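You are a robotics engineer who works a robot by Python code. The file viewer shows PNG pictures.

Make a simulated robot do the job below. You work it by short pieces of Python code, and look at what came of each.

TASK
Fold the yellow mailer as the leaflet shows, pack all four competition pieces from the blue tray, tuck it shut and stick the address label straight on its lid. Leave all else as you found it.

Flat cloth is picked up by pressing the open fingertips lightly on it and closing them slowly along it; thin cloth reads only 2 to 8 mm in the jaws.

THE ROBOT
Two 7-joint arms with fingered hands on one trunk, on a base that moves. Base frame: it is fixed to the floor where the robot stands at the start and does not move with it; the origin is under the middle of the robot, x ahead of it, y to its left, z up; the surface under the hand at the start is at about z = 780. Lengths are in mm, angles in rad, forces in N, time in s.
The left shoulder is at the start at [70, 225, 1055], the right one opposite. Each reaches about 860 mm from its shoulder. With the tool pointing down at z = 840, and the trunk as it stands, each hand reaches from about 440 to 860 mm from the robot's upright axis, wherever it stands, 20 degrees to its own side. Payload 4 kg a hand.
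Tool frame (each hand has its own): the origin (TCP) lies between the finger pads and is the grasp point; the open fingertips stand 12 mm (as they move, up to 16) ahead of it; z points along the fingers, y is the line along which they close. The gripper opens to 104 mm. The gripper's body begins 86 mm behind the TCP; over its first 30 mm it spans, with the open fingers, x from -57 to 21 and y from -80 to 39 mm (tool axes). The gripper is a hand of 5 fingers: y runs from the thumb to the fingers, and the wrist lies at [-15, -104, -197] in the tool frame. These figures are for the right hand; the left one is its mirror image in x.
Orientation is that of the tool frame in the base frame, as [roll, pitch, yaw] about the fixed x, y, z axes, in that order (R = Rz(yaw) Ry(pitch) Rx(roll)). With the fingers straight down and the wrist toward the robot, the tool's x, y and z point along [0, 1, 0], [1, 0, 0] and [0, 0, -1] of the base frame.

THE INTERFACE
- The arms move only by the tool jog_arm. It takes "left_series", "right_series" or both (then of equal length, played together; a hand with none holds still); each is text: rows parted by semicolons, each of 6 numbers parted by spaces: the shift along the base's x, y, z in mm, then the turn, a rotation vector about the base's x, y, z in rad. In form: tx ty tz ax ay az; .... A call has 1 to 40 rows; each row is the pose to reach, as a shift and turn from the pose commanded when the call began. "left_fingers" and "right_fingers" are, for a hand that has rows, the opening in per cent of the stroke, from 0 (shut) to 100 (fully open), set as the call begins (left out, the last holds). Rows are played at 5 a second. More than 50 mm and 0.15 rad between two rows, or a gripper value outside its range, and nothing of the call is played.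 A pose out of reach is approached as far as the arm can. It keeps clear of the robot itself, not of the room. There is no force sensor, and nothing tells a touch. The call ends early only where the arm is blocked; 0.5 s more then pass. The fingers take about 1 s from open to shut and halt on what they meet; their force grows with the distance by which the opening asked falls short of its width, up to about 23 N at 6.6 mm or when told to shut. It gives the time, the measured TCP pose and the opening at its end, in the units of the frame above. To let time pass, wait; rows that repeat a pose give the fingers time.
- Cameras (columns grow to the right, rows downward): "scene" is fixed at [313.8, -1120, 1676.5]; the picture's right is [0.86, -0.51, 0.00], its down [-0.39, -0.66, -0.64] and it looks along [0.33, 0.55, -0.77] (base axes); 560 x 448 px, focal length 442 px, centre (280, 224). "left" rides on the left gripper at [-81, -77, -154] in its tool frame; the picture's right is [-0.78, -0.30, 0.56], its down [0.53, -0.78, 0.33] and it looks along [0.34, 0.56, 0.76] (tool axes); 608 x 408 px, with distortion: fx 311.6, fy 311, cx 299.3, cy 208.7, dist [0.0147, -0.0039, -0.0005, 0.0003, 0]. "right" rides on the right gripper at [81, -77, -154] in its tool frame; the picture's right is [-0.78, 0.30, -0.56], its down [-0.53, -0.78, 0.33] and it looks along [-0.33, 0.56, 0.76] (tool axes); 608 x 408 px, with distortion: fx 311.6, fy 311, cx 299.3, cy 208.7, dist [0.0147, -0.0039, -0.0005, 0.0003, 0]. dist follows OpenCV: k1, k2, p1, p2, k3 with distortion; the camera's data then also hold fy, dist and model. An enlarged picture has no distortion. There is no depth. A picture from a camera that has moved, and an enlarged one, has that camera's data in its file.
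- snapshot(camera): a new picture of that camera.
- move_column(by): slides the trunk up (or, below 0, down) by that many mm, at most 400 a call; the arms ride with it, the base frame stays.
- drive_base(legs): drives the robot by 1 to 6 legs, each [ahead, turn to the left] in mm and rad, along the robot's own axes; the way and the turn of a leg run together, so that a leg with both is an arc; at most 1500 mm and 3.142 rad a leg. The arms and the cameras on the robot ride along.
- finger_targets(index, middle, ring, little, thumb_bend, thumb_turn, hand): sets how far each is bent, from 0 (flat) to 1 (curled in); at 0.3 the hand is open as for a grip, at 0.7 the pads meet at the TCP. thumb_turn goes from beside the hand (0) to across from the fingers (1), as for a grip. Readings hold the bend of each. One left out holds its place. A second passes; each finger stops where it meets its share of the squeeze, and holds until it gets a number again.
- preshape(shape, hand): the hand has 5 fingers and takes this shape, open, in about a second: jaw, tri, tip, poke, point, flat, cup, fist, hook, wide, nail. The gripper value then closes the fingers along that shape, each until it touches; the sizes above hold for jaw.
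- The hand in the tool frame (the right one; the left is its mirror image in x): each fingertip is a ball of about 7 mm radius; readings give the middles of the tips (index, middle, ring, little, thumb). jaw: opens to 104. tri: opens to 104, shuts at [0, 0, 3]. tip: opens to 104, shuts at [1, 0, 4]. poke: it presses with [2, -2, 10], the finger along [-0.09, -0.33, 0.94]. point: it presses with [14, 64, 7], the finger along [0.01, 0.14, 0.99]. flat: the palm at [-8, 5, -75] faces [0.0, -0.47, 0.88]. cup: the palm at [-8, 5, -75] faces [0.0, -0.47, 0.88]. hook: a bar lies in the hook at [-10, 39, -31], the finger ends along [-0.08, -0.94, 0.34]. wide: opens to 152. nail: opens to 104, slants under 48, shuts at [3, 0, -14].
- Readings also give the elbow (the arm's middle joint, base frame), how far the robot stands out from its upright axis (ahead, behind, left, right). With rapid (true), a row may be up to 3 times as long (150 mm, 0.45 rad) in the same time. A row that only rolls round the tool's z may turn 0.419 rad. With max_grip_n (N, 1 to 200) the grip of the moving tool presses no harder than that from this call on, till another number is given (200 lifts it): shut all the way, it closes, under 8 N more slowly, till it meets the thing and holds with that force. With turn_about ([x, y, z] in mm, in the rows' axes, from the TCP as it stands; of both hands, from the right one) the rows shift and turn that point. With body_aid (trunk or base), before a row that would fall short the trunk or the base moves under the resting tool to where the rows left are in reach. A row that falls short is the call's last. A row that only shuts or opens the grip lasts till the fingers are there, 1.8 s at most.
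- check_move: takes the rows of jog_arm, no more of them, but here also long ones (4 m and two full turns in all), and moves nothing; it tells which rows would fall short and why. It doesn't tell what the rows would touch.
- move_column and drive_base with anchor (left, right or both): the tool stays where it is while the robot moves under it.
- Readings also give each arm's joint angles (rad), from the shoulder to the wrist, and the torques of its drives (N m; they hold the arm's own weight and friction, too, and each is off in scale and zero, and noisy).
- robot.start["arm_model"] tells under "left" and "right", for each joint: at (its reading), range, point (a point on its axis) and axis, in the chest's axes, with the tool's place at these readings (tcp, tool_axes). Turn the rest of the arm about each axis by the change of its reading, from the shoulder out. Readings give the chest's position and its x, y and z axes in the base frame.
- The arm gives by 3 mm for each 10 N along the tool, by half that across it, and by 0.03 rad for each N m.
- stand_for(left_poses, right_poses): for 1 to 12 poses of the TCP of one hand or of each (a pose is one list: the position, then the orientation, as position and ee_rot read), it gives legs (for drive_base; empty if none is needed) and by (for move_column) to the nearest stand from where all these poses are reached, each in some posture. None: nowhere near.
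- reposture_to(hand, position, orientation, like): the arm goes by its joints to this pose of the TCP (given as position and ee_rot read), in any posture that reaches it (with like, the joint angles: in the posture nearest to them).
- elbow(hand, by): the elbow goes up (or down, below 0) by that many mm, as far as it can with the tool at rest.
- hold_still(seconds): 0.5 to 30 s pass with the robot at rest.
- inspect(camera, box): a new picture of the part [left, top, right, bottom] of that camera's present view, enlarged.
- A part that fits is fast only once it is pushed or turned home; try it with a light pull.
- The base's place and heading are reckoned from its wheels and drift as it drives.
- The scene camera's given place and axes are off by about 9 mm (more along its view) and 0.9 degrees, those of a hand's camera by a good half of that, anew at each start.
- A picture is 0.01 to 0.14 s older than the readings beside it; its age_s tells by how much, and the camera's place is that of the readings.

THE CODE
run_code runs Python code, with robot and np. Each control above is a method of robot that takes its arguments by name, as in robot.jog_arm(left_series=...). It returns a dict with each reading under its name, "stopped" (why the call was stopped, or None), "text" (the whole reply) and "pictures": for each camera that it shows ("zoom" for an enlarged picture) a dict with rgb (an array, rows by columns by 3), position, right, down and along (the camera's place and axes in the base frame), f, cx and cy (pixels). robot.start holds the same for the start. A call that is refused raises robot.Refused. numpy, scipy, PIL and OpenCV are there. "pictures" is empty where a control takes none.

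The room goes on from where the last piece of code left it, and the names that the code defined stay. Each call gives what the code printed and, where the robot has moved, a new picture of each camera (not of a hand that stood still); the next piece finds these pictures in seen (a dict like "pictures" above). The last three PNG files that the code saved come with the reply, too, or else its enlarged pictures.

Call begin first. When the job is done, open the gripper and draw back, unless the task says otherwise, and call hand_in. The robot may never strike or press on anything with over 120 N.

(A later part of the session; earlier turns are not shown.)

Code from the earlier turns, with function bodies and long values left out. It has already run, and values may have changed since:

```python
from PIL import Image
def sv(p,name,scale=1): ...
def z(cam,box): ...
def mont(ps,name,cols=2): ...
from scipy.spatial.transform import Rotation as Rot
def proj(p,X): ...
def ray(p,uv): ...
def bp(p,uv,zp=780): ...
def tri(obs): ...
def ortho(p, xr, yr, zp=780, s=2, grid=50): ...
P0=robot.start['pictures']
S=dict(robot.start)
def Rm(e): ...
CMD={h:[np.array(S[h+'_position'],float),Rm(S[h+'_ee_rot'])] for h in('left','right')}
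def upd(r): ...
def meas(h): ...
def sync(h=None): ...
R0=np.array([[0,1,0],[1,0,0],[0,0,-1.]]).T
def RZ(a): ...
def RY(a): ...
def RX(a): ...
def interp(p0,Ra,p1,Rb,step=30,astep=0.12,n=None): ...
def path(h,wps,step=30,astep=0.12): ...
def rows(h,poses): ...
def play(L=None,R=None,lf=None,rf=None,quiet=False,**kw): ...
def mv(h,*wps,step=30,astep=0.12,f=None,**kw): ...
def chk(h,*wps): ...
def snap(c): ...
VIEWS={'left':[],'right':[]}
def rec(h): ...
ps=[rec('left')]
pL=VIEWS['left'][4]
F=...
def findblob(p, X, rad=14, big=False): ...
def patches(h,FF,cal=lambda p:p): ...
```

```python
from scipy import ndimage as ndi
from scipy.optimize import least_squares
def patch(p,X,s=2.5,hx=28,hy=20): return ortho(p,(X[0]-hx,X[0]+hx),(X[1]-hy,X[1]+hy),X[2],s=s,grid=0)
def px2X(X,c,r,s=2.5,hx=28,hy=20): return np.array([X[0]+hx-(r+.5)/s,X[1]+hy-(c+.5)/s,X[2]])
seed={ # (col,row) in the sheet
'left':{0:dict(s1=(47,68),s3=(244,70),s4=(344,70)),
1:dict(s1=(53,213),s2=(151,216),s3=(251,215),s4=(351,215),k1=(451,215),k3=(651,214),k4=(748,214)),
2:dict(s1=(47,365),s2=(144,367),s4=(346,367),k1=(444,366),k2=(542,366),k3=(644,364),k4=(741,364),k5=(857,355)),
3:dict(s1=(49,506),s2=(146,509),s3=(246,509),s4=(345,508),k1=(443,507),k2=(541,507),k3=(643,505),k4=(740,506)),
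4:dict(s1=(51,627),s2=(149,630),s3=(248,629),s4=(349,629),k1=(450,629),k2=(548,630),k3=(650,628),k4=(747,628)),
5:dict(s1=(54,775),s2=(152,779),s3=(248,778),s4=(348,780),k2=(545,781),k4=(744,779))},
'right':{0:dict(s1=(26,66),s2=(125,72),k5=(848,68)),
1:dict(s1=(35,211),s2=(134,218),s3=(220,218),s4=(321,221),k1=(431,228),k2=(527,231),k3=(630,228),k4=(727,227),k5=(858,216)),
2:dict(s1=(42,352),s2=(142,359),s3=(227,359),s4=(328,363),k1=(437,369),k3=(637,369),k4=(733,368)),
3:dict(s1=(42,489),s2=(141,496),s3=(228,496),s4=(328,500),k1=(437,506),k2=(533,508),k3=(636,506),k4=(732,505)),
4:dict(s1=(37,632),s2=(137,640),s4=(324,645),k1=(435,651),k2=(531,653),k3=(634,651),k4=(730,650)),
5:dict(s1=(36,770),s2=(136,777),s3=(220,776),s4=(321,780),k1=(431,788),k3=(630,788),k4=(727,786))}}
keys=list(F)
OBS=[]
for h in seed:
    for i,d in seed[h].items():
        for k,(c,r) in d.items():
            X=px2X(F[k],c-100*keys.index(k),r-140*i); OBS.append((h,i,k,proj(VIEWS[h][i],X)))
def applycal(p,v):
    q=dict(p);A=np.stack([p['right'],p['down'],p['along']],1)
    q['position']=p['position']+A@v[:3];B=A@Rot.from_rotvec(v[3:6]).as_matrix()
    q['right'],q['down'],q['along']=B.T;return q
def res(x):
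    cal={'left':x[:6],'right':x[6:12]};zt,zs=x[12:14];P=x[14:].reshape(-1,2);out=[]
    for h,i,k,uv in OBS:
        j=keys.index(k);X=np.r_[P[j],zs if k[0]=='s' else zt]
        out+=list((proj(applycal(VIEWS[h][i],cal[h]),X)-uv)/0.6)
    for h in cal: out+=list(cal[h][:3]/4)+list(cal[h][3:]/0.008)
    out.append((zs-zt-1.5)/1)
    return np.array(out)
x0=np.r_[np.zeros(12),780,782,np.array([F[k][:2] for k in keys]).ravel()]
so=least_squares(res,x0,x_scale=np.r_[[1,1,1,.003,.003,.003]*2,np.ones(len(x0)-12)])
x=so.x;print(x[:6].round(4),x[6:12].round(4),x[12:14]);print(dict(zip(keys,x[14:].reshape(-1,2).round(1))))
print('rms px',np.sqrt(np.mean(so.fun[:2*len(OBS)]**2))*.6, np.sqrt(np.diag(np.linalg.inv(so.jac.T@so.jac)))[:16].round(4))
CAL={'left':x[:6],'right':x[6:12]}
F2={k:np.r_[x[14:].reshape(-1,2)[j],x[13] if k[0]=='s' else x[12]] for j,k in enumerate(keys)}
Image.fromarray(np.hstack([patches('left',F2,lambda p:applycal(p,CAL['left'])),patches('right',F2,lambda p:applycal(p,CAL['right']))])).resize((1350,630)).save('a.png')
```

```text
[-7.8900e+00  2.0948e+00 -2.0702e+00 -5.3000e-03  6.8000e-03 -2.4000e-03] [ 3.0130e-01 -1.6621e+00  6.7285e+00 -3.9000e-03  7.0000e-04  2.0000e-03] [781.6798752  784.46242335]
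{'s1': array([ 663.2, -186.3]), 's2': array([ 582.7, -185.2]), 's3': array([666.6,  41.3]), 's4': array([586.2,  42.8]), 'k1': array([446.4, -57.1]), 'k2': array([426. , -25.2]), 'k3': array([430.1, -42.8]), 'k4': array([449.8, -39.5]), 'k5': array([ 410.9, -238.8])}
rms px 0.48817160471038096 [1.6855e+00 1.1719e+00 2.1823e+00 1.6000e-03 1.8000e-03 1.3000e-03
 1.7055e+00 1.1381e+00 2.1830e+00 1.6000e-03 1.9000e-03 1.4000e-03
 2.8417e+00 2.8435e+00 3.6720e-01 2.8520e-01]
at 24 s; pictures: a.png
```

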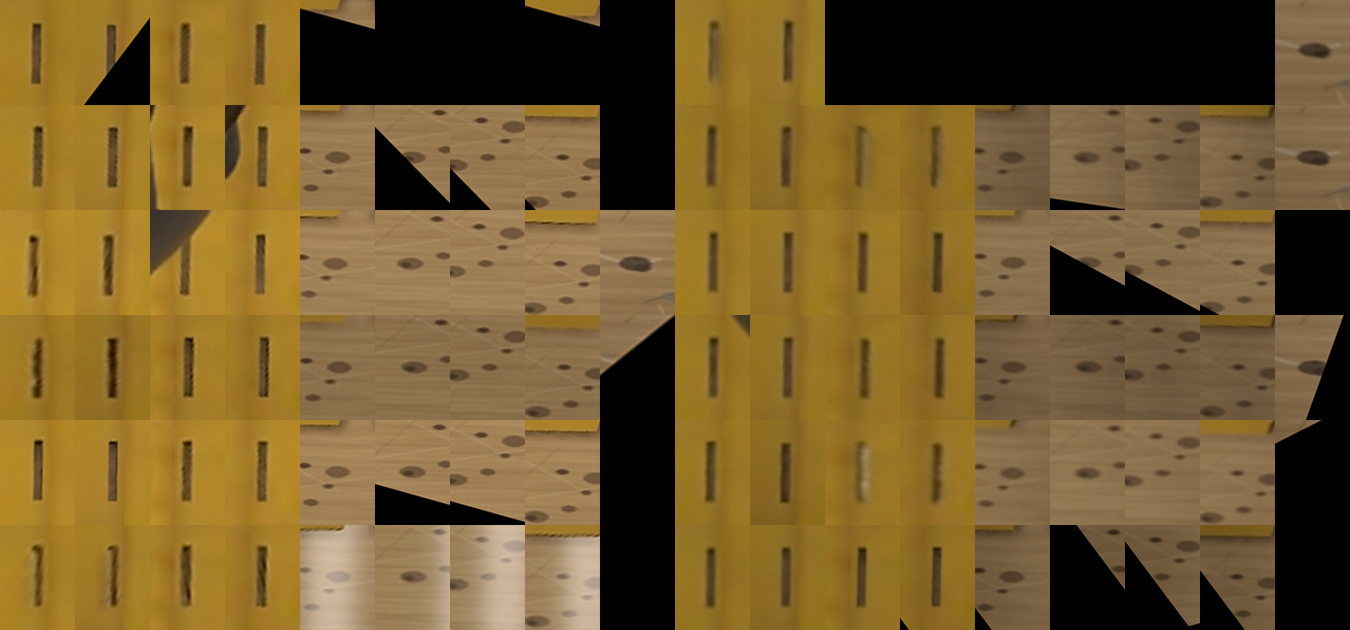

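```python
def res2(x): return np.r_[res(x),(x[12]-780)/0.7]
so=least_squares(res2,x,x_scale=np.r_[[1,1,1,.003,.003,.003]*2,np.ones(len(x0)-12)]);x=so.x
CAL={'left':x[:6],'right':x[6:12]}
F2={k:np.r_[x[14:].reshape(-1,2)[j],x[13] if k[0]=='s' else x[12]] for j,k in enumerate(keys)}
print(x[12:14],F2)
def C(h,p): return applycal(p,CAL[h])
VL=[C('left',p) for p in VIEWS['left']];VR=[C('right',p) for p in VIEWS['right']]
Image.fromarray(ortho(VL[3],(440,1030),(-380,240),782,s=2)).save('a.png')
Image.fromarray(ortho(VR[4],(440,1030),(-380,240),782,s=2)).save('b.png')
Image.fromarray(ortho(VL[5],(440,1030),(-380,240),782,s=2)).save('c.png')
```

```text
[780.0961016  782.89587994] {'s1': array([ 663.16799542, -186.32117683,  782.89587994]), 's2': array([ 582.6942342 , -185.15338726,  782.89587994]), 's3': array([666.57675677,  41.26649239, 782.89587994]), 's4': array([586.2240769 ,  42.79972496, 782.89587994]), 'k1': array([446.3670579 , -57.06628855, 780.0961016 ]), 'k2': array([425.95572319, -25.20376596, 780.0961016 ]), 'k3': array([430.06697981, -42.76887575, 780.0961016 ]), 'k4': array([449.76266031, -39.50925861, 780.0961016 ]), 'k5': array([ 410.9406804 , -238.80633393,  780.0961016 ])}
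at 24 s; pictures: a.png, b.png, c.png
```

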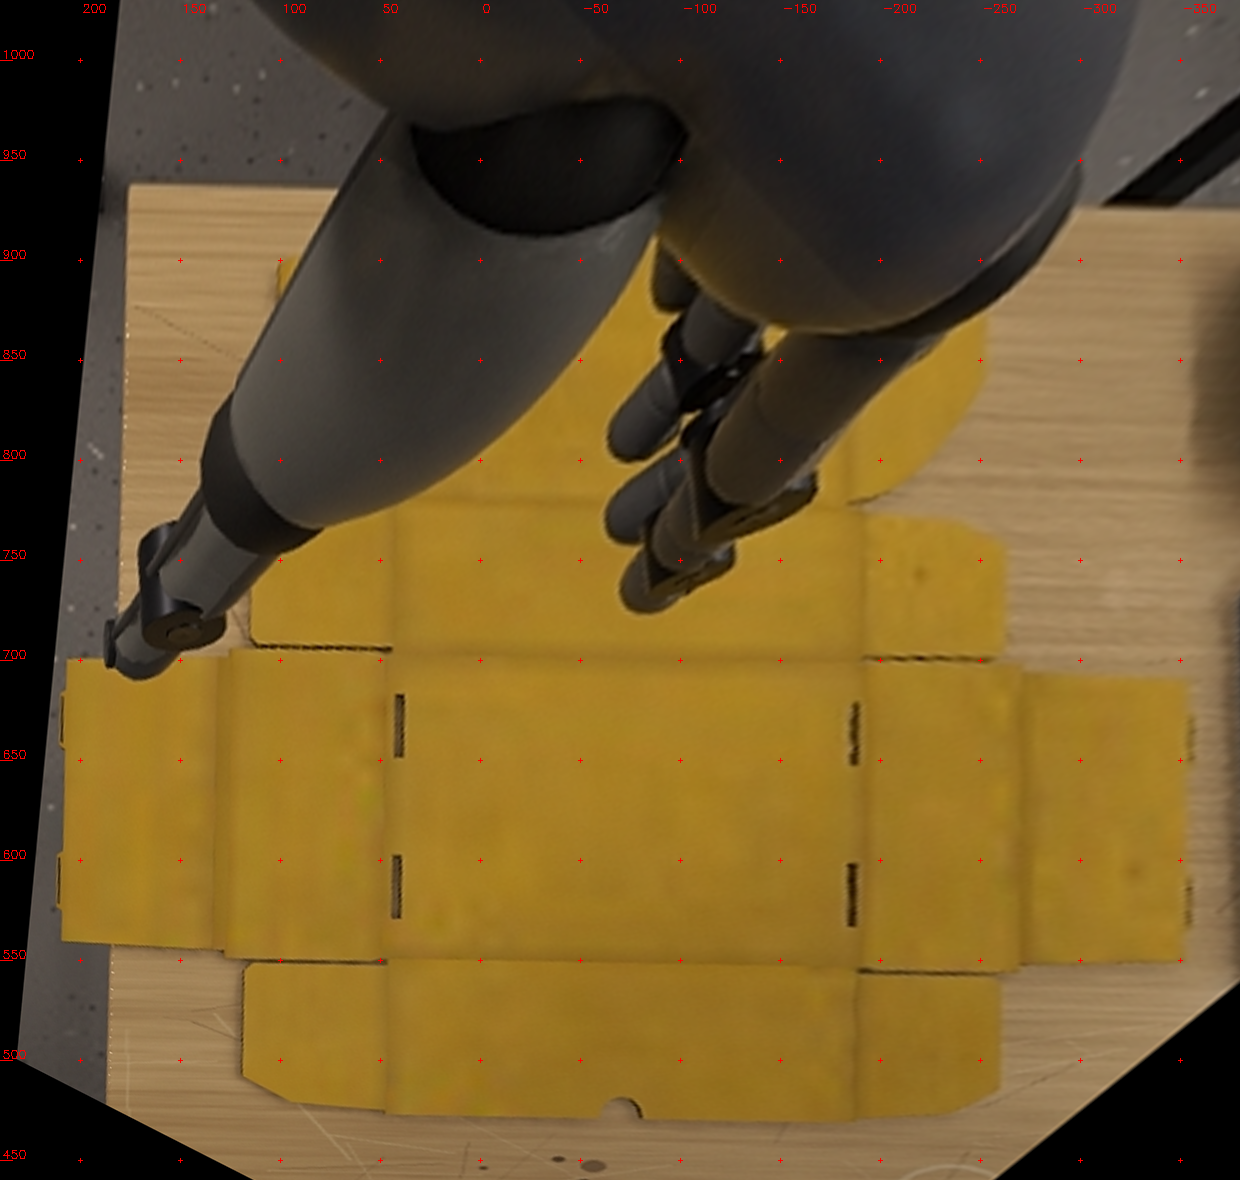

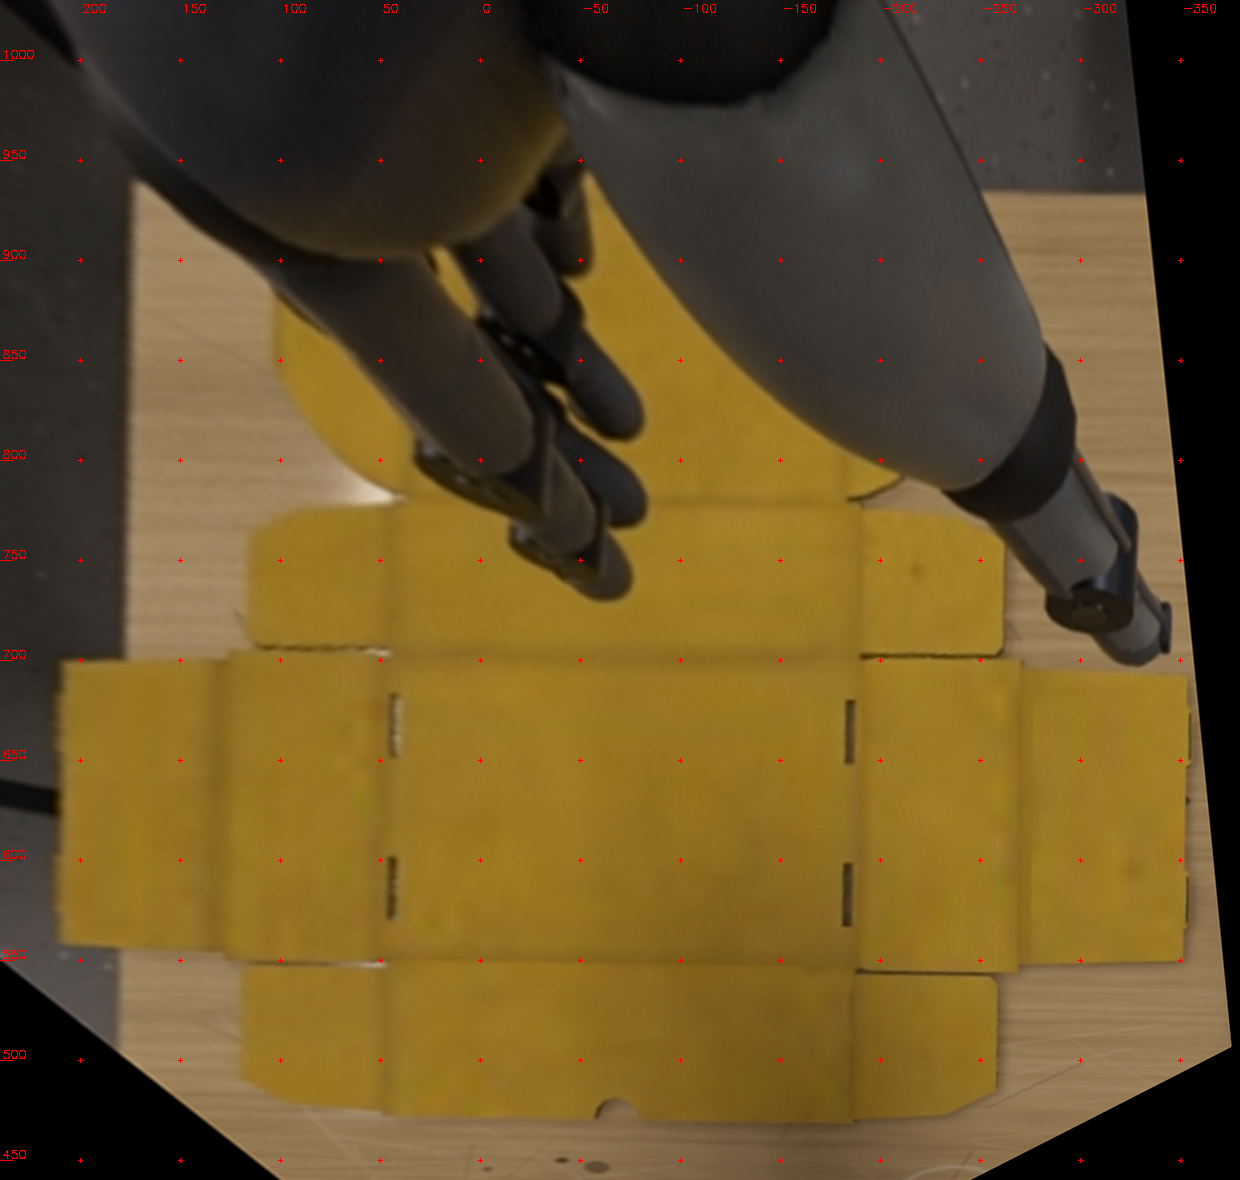

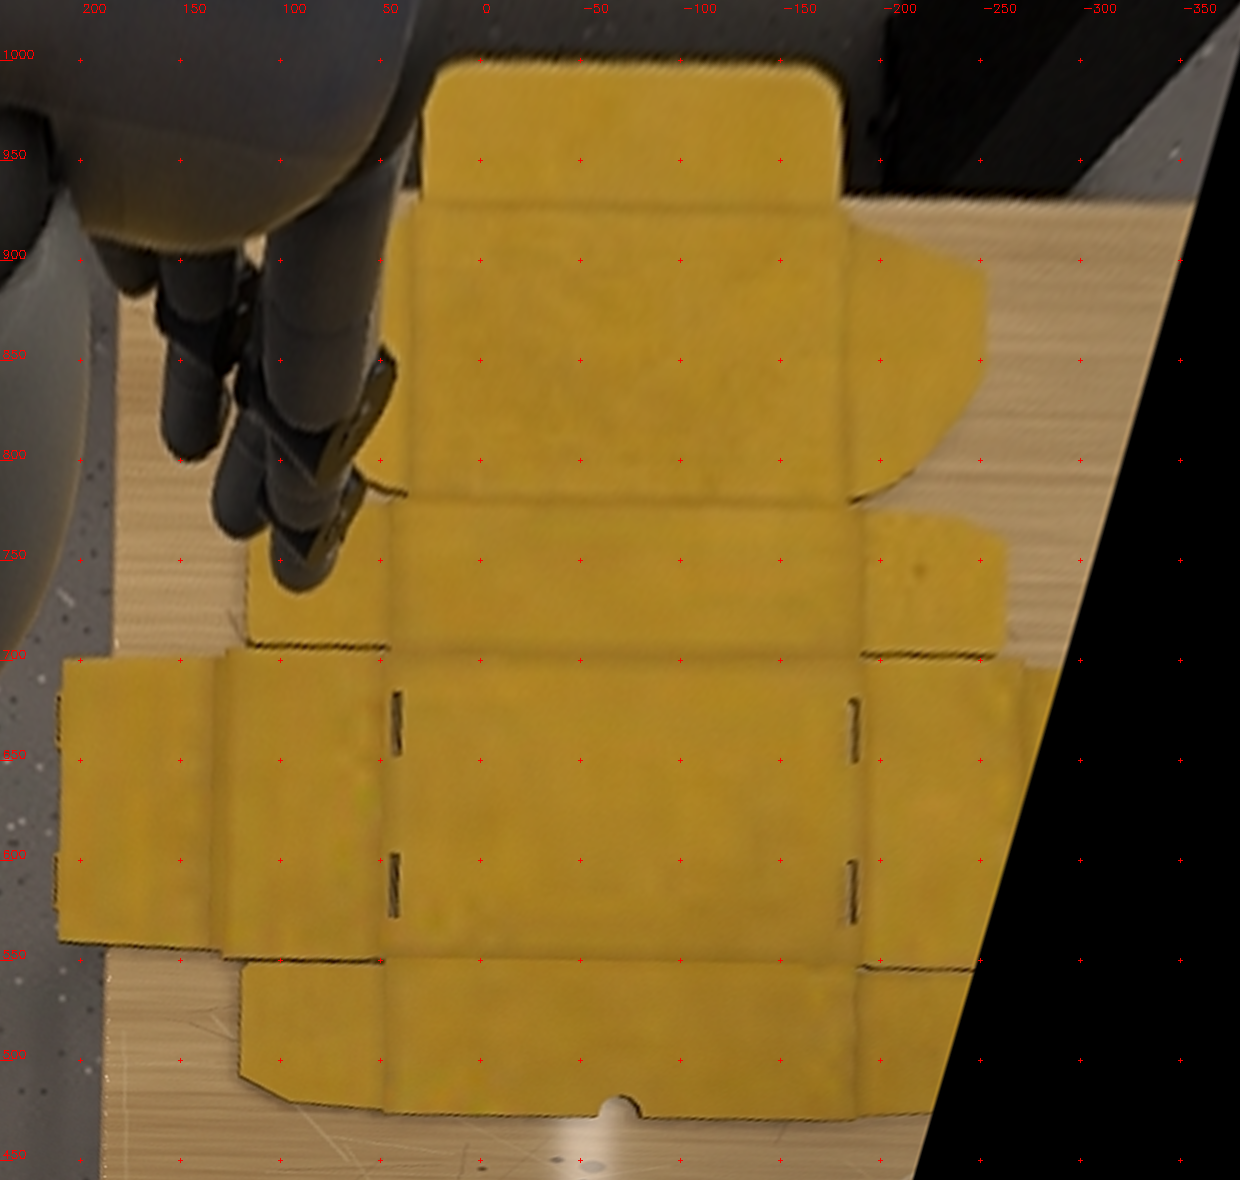

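```python
mv('right',([520,-200,980],R0))
ps=[];ps2=[]
SH={}
for sh in ['jaw','nail','poke','point','flat','hook']:
    r=upd(robot.preshape(shape=sh,hand='right')); SH[sh]=(r['right_bend'],r['right_fingertips']); print(sh,SH[sh],r['right_width'])
    uv=proj(P0['scene'],np.array([500,-215,1040.]))
    ps.append(z('scene',[int(uv[0]-55),int(uv[1]-44),int(uv[0]+55),int(uv[1]+44)])); ps2.append(snap('right'))
mont(ps,'a.png',3);mont(ps2,'b.png',3)
```

```text
right at [ 520.6 -200.7  978.9] err [ 0.6 -0.7 -1.1] 0.001 w 103.9
jaw ([0.3, 0.3, 0.3, 0.3, 0.3, 0.97], [[6.0, 58.8, 3.1], [-11.3, 59.5, 3.8], [-27.6, 58.8, -0.5], [-43.4, 56.5, -19.1], [0.1, -58.9, 2.2]]) 103.9
nail ([0.31, 0.9, 0.92, 0.92, 0.3, 0.97], [[0.6, 57.9, 3.7], [-9.1, -2.9, -42.4], [-25.0, -8.2, -49.7], [-36.8, -8.6, -55.2], [0.1, -58.9, 2.2]]) 103.4
poke ([0.66, 0.9, 0.92, 0.93, 1.0, 0.93], [[1.1, 6.7, 4.9], [-8.9, -3.2, -41.3], [-24.9, -5.5, -51.1], [-38.7, -8.3, -56.1], [10.8, 1.9, -38.1]]) 0.4
point ([0.28, 0.97, 0.96, 0.96, 1.0, 0.58], [[14.5, 63.9, -0.6], [-9.4, -8.7, -52.4], [-25.1, -9.7, -57.4], [-38.0, -11.5, -60.9], [17.8, 33.0, -26.6]]) 0.4
flat ([0.03, 0.03, 0.06, 0.15, 0.32, 0.21], [[11.4, 93.5, -19.8], [-10.6, 102.3, -15.0], [-32.2, 91.4, -18.0], [-56.4, 66.4, -28.6], [42.3, 56.1, -46.3]]) 96.0
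hook ([0.58, 0.49, 0.54, 0.61, 0.76, 0.14], [[7.8, 34.1, -16.5], [-10.5, 40.3, -9.5], [-27.8, 34.9, -14.8], [-48.2, 26.3, -28.7], [49.6, 49.2, -41.5]]) 40.0
at 32 s; pictures: scene, right, a.png, b.png
```

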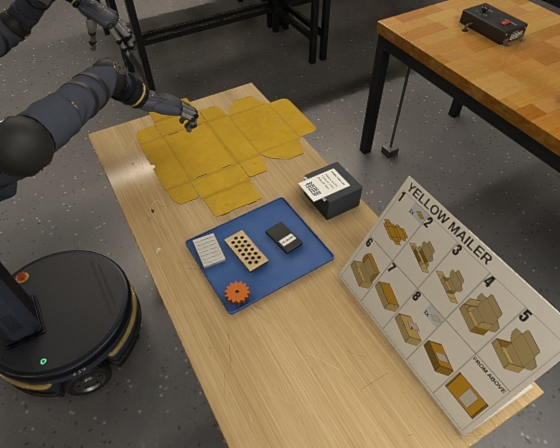

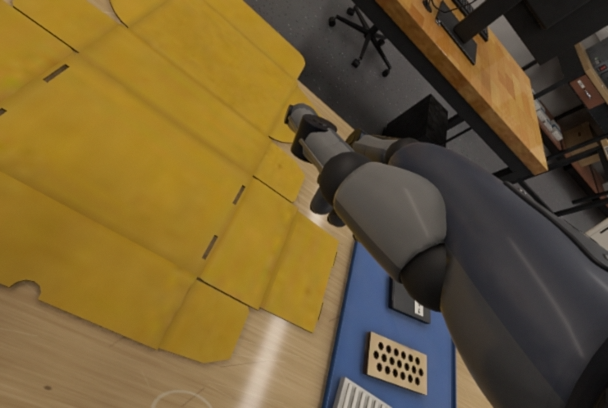

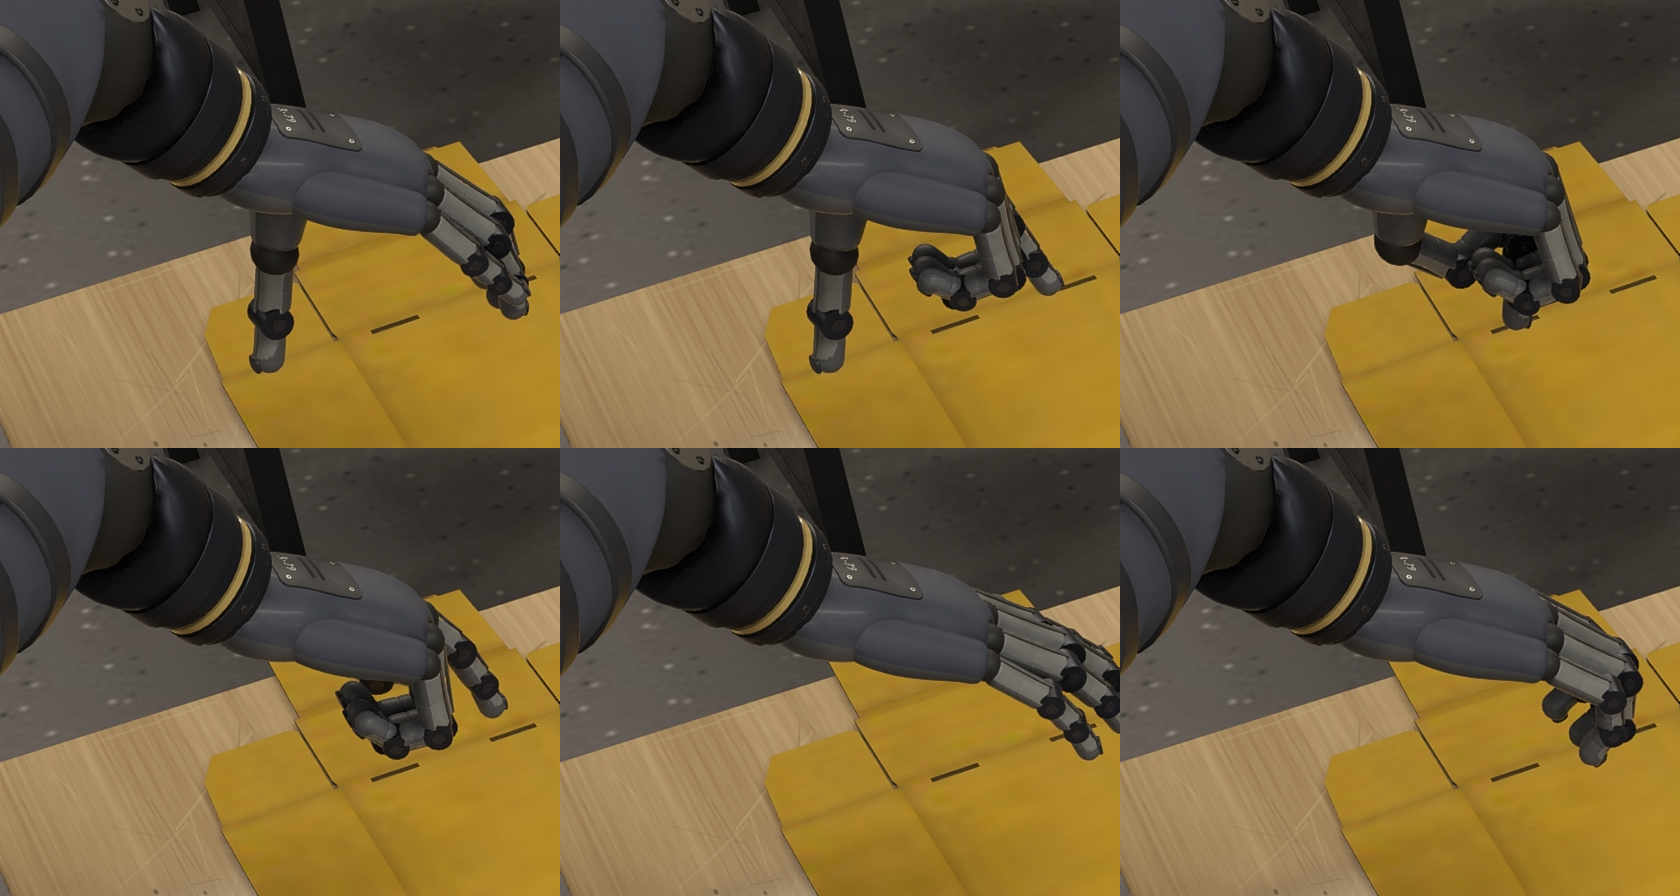

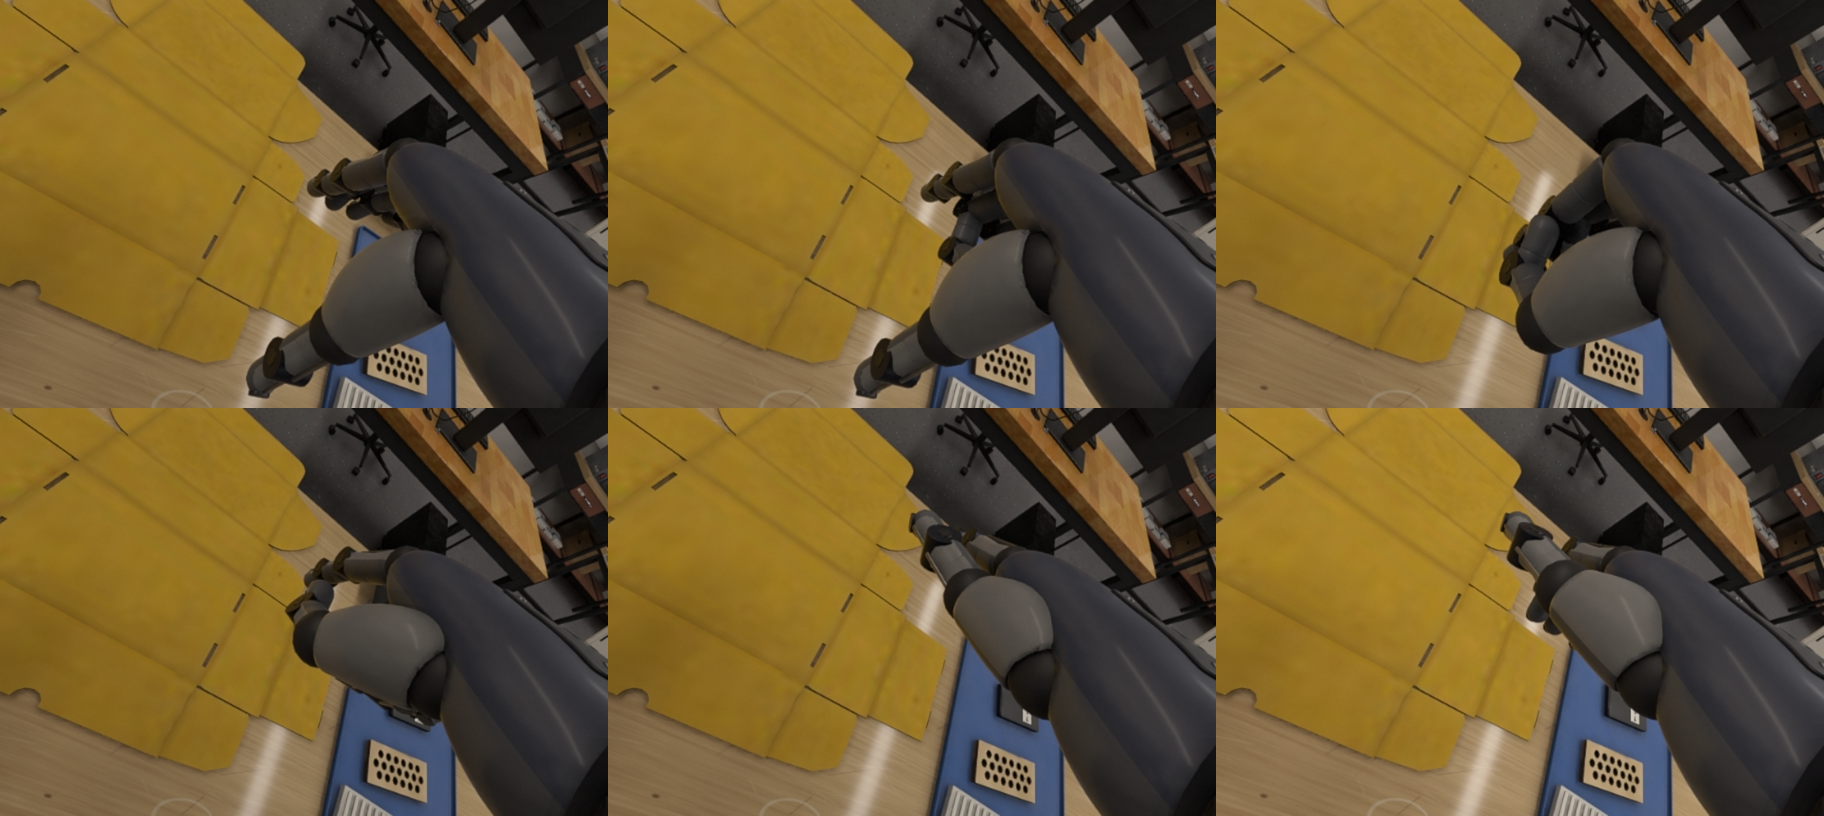

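```python
def ft(h,**k):
    r=upd(robot.finger_targets(hand=h,**k)); return r
def tipsW(h):
    p,R=meas(h); return np.array(S[h+'_fingertips'])@R.T+p
def grip(h,f,n=3,**kw):
    P=[tuple(CMD[h])]*n
    return play(L=P,lf=f,quiet=True,**kw) if h=='left' else play(R=P,rf=f,quiet=True,**kw)
def shape(h,s): return upd(robot.preshape(shape=s,hand=h))
shape('right','jaw')
ft('right',thumb_bend=0.0,thumb_turn=0.0)
print('thumb 0 0',S['right_fingertips'][4])
FK={}
for b in [0,.15,.3,.45,.6,.7,.8,.9,1.0]:
    ft('right',index=b,middle=b,ring=b,little=b); FK[b]=S['right_fingertips'];print(b,S['right_bend'],S['right_fingertips'][:4])
ft('right',index=0,middle=0,ring=0,little=0)
TK={}
for t in [0,.5,1]:
    for b in [0,.3,.5,.7,.85,1]:
        ft('right',thumb_bend=b,thumb_turn=t); TK[t,b]=S['right_fingertips'][4]
    print(t,[TK[t,b] for b in [0,.3,.5,.7,.85,1]])
shape('right','nail');ps=[]
for f in [60,45,30,15]:
    grip('right',f,n=4);print(f,S['right_width'],S['right_bend'],S['right_fingertips'][0],S['right_fingertips'][4])
    uv=proj(P0['scene'],np.array([515,-215,1000.]))
    if f in(45,15): ps.append(z('scene',[int(uv[0]-40),int(uv[1]-32),int(uv[0]+40),int(uv[1]+32)])); ps.append(z('right',[220,170,420,340]))
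mont(ps,'a.png',2)
```

```text
thumb 0 0 [39.0, -78.6, -13.6]
0 [0.15, 0.07, 0.01, 0.14, 0.06, 0.45] [[10.4, 77.8, -6.7], [-10.5, 97.1, -12.3], [-33.2, 97.4, -23.1], [-49.9, 66.9, -26.8]]
0.15 [0.15, 0.15, 0.15, 0.14, 0.0, 0.14] [[8.2, 79.3, -7.4], [-10.2, 85.1, -3.0], [-30.6, 79.8, -9.0], [-48.1, 68.2, -27.0]]
0.3 [0.32, 0.3, 0.3, 0.29, 0.0, 0.06] [[6.3, 55.7, 3.7], [-10.9, 59.0, 4.6], [-28.1, 60.1, 0.9], [-43.5, 57.8, -18.8]]
0.45 [0.34, 0.45, 0.45, 0.44, 0.0, 0.06] [[6.7, 53.1, 3.5], [-11.6, 40.4, 4.9], [-27.9, 40.0, -0.4], [-42.7, 42.5, -12.4]]
0.6 [0.6, 0.6, 0.6, 0.48, 0.0, 0.06] [[5.4, 20.5, 4.0], [-10.7, 20.0, 4.0], [-27.3, 20.8, 0.5], [-41.3, 35.6, -10.6]]
0.7 [0.7, 0.7, 0.7, 0.56, 0.0, 0.06] [[6.1, 6.6, 4.4], [-11.1, 5.9, 4.4], [-28.7, 7.8, 0.2], [-39.9, 23.4, -8.8]]
0.8 [0.77, 0.79, 0.78, 0.6, 0.0, 0.06] [[4.6, -6.3, -6.7], [-10.3, -9.6, -13.2], [-25.4, -9.1, -14.3], [-41.0, 17.7, -8.9]]
0.9 [0.84, 0.88, 0.87, 0.69, 0.0, 0.06] [[4.3, -15.9, -22.9], [-9.3, -14.6, -35.1], [-23.3, -18.7, -35.5], [-40.6, 6.8, -10.2]]
1.0 [0.91, 0.98, 0.96, 0.71, 0.0, 0.06] [[4.6, -18.0, -39.7], [-8.7, -10.1, -55.2], [-23.6, -16.6, -56.2], [-40.0, 1.7, -11.5]]
0 [[107.4, -46.1, -90.4], [107.2, -28.5, -79.5], [101.6, -4.3, -73.5], [93.8, 16.9, -67.2], [76.0, 33.1, -59.7], [46.6, 43.2, -51.7]]
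0.5 [[88.8, -46.1, -37.7], [72.0, -55.2, -21.1], [70.1, -46.4, -16.6], [64.2, -18.0, -11.7], [52.2, 12.7, -18.2], [34.9, 37.0, -38.8]]
1 [[81.3, -49.4, -28.5], [26.8, -60.6, -0.6], [-1.9, -48.8, 3.8], [-2.3, -17.5, 5.4], [1.2, -2.5, 4.0], [7.6, 29.0, -18.2]]
60 61.8 [0.49, 0.93, 0.95, 0.96, 0.38, 1.0] [0.2, 37.9, -2.5] [0.3, -39.0, -3.6]
45 46.3 [0.6, 0.93, 0.95, 0.96, 0.4, 1.0] [1.7, 31.6, -13.5] [1.0, -31.1, -14.7]
30 31.6 [0.7, 0.93, 0.95, 0.96, 0.5, 1.0] [2.8, 23.5, -13.5] [2.1, -22.8, -16.3]
15 15.0 [0.73, 0.93, 0.95, 0.96, 0.5, 1.0] [3.2, 14.9, -13.0] [3.4, -16.5, -15.1]
at 77 s; pictures: scene, right, a.png
```

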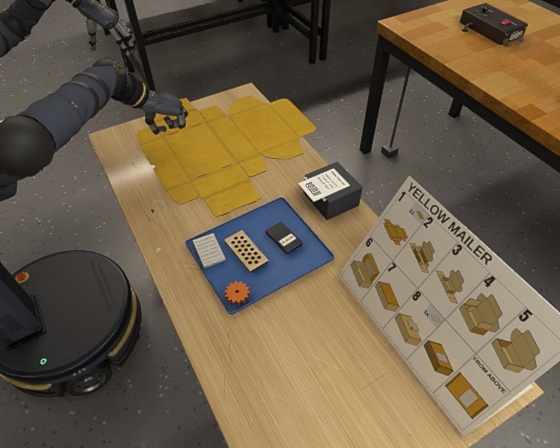

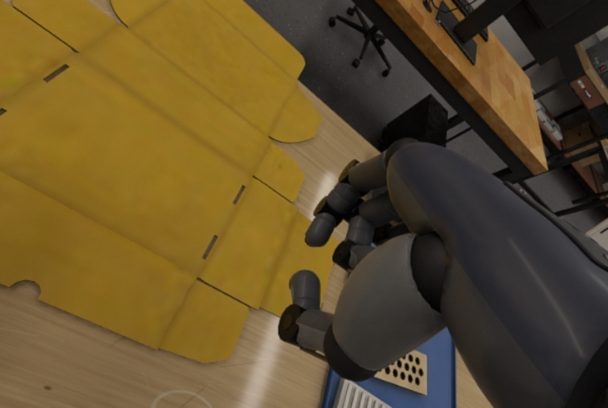

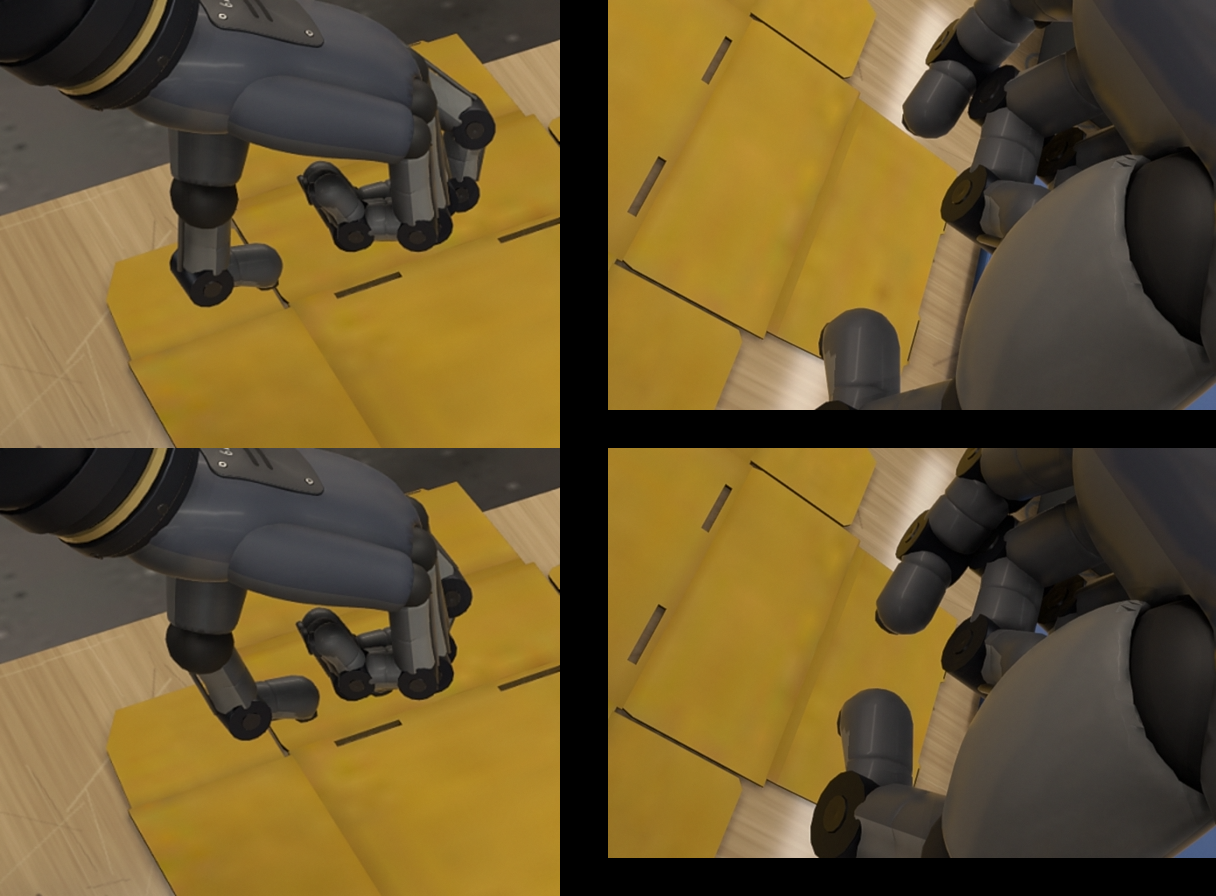

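```python
AM=robot.start['arm_model']
def rodr(a,t):
    K=np.array([[0,-a[2],a[1]],[a[2],0,-a[0]],[-a[1],a[0],0]]);return np.eye(3)+np.sin(t)*K+(1-np.cos(t))*K@K
AMn={h:dict(at=np.array(m['at']),rng=np.array(m['range']),pt=np.array(m['point']),ax=np.array([np.array(a)/np.linalg.norm(a) for a in m['axis']]),tcp=np.array(m['tcp']),R=np.array(m['tool_axes']).T) for h,m in AM.items()}
def fk(h,q,chest=None):
    m=AMn[h];R=np.eye(3);t=np.zeros(3);pts=[];axs=[]
    for i in range(7):
        pts.append(R@m['pt'][i]+t);axs.append(R@m['ax'][i])
        Ri=rodr(m['ax'][i],q[i]-m['at'][i]);t=R@(m['pt'][i]-Ri@m['pt'][i])+t;R=R@Ri
    c=np.array(S['chest position']) if chest is None else np.array(chest);A=np.array(S['chest axes']).T
    return A@(R@m['tcp']+t)+c,A@R@m['R'],np.array(pts)@A.T+c,np.array(axs)@A.T
def ik(h,p,R,q0=None,chest=None,it=80):
    m=AMn[h];q=np.array(S[h+'_joint angles'] if q0 is None else q0,float)
    lo,hi=m['rng'][:,0]+.02,m['rng'][:,1]-.02
    for k in range(it):
        a,Q,pts,axs=fk(h,q,chest);e=np.r_[(p-a)/300,Rot.from_matrix(R@Q.T).as_rotvec()]
        if np.linalg.norm(e)<1e-3:break
        J=np.vstack([np.cross(axs,a-pts).T/300,axs.T]);W=np.ones(7)
        for _ in range(3):
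            Jw=J*W;dq=W*(Jw.T@np.linalg.solve(Jw@Jw.T+1e-3*np.eye(6),e))
            b=((q<=lo+1e-6)&(dq<0))|((q>=hi-1e-6)&(dq>0))
            if not b.any():break
            W[b]=0
        dq*=min(1,.3/max(1e-9,np.abs(dq).max()));q=np.clip(q+dq,lo,hi)
    return q,np.linalg.norm(e)*300
for h in('left','right'): print(fk(h,S[h+'_joint angles'])[0].round(1),S[h+'_position'],S[h+'_joint angles'],S[h+'_elbow'],fk(h,S[h+'_joint angles'])[2].round(0).tolist())
print(S['chest position'])
ps=[]
pl=C('left',snap('left'))
for X in [(472,-60,782),(490,115,782),(560,205,782),(550,125,782)]:
    uv=proj(pl,np.array(X,float)); ps.append(z('left',[int(uv[0]-45),int(uv[1]-30),int(uv[0]+45),int(uv[1]+30)]))
mont(ps,'a.png')
ps=[z('scene',[cx-40,cy-32,cx+40,cy+32]) for cx,cy in [(180,195),(240,205),(285,155),(150,165)]]
mont(ps,'b.png')
```

```text
[ 500.   200.8 1020.6] [498.7, 198.8, 1019.8] [1.408, 0.929, -0.812, 1.902, 1.578, -1.557, 0.159] [277.1, 477.8, 1036.1] [[71.0, 156.0, 1055.0], [71.0, 226.0, 1055.0], [130.0, 305.0, 1045.0], [280.0, 481.0, 1034.0], [340.0, 427.0, 1094.0], [437.0, 286.0, 1218.0], [460.0, 262.0, 1174.0]]
[ 521.2 -200.5  979.4] [520.5, -200.5, 978.8] [-0.642, 2.337, 0.836, 2.051, 1.503, -1.016, 1.194] [221.9, -452.0, 1240.0] [[71.0, -154.0, 1055.0], [71.0, -224.0, 1055.0], [112.0, -296.0, 1110.0], [225.0, -452.0, 1239.0], [297.0, -381.0, 1226.0], [417.0, -215.0, 1177.0], [450.0, -215.0, 1133.0]]
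[1.2, 0.5, 1054.8]
at 77 s; pictures: a.png, b.png
```

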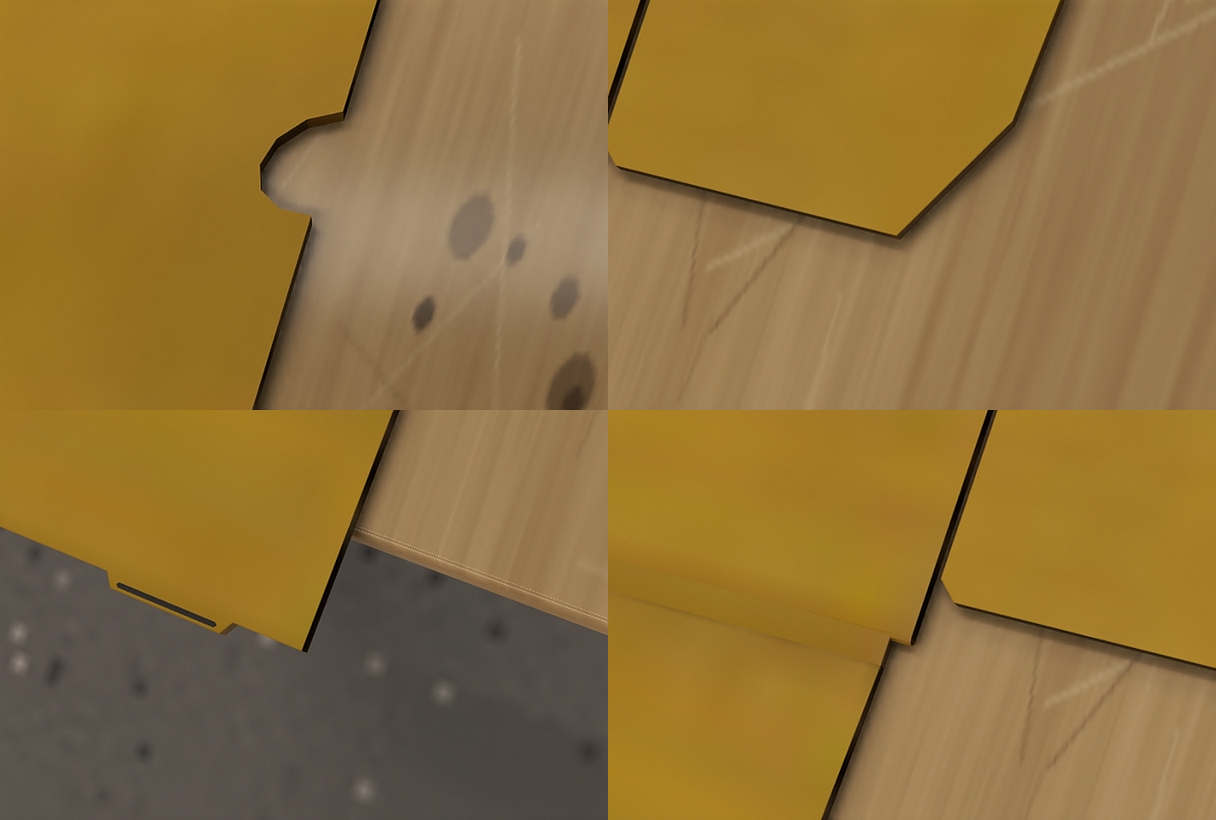

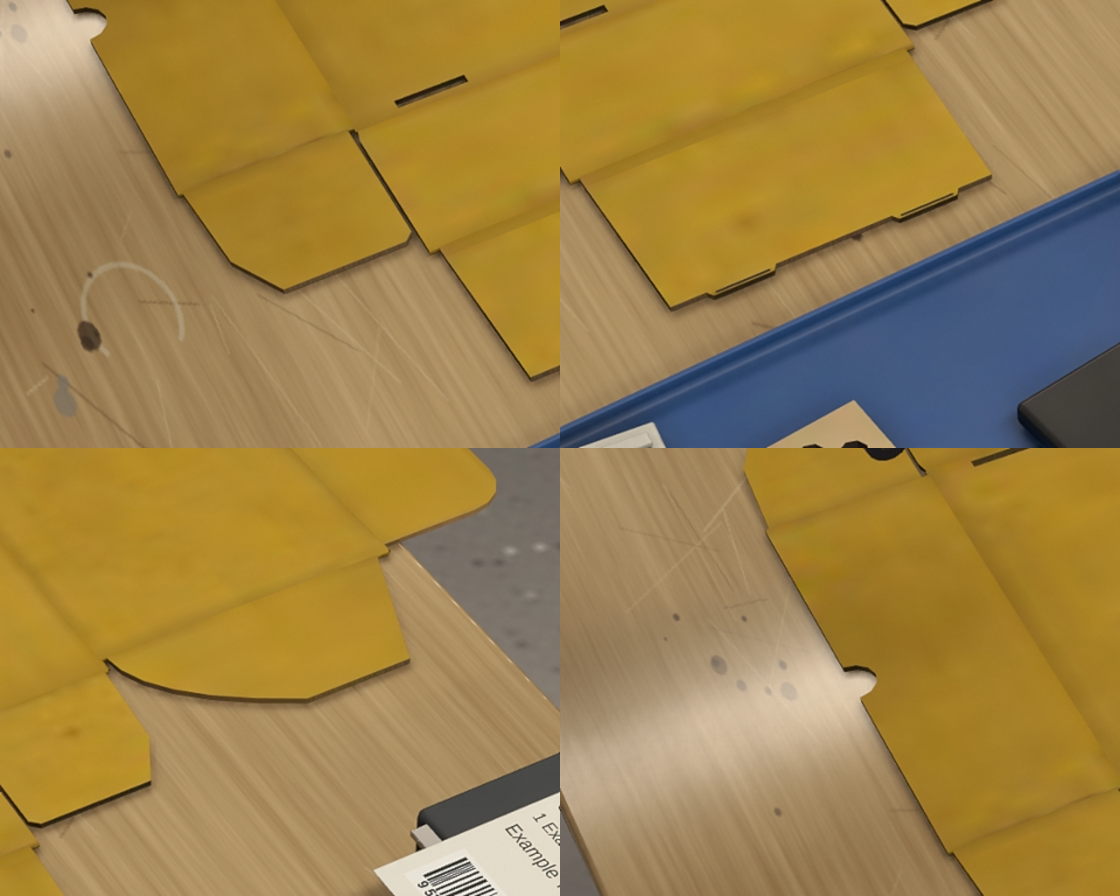

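```python
# scene calibration from enlarged pictures
def zat(cam,p,X,hw=40):
    uv=proj(p,np.array(X,float)); ar=0.8 if cam=='scene' else 408/608
    W,H=(560,448) if cam=='scene' else (608,408)
    hh=hw*ar; u=min(max(uv[0],hw),W-hw); v=min(max(uv[1],hh),H-hh)
    return z(cam,[int(u-hw),int(v-hh),int(u+hw),int(v+hh)])
za=z('scene',[140,168,220,232]);zb=z('scene',[120,133,200,197])
print({k:v for k,v in za.items() if k!='rgb'})
shape('right','nail')
mv('right',([430,-330,1000],R0))
zs=[z('scene',[150,110,290,222]),z('scene',[85,110,225,222]),z('scene',[210,70,350,182])]
for i,q in enumerate(zs): Image.fromarray(ortho(q,(340,1030),(-420,240),782,s=1.5)).save('abc'[i]+'.png')
```

```text
{'position': array([  313.8, -1120. ,  1676.5]), 'right': array([ 0.8586, -0.5126,  0.    ]), 'down': array([-0.3931, -0.6585, -0.6417]), 'along': array([ 0.3289,  0.551 , -0.7669]), 'f': 3095.4, 'cx': 980.0, 'cy': 392.0, 'age_s': 0.069}
right at [ 431.2 -330.6  998.3] err [ 1.2 -0.6 -1.7] 0.003 w 95.4
at 80 s; pictures: scene, right, a.png, b.png, c.png
```

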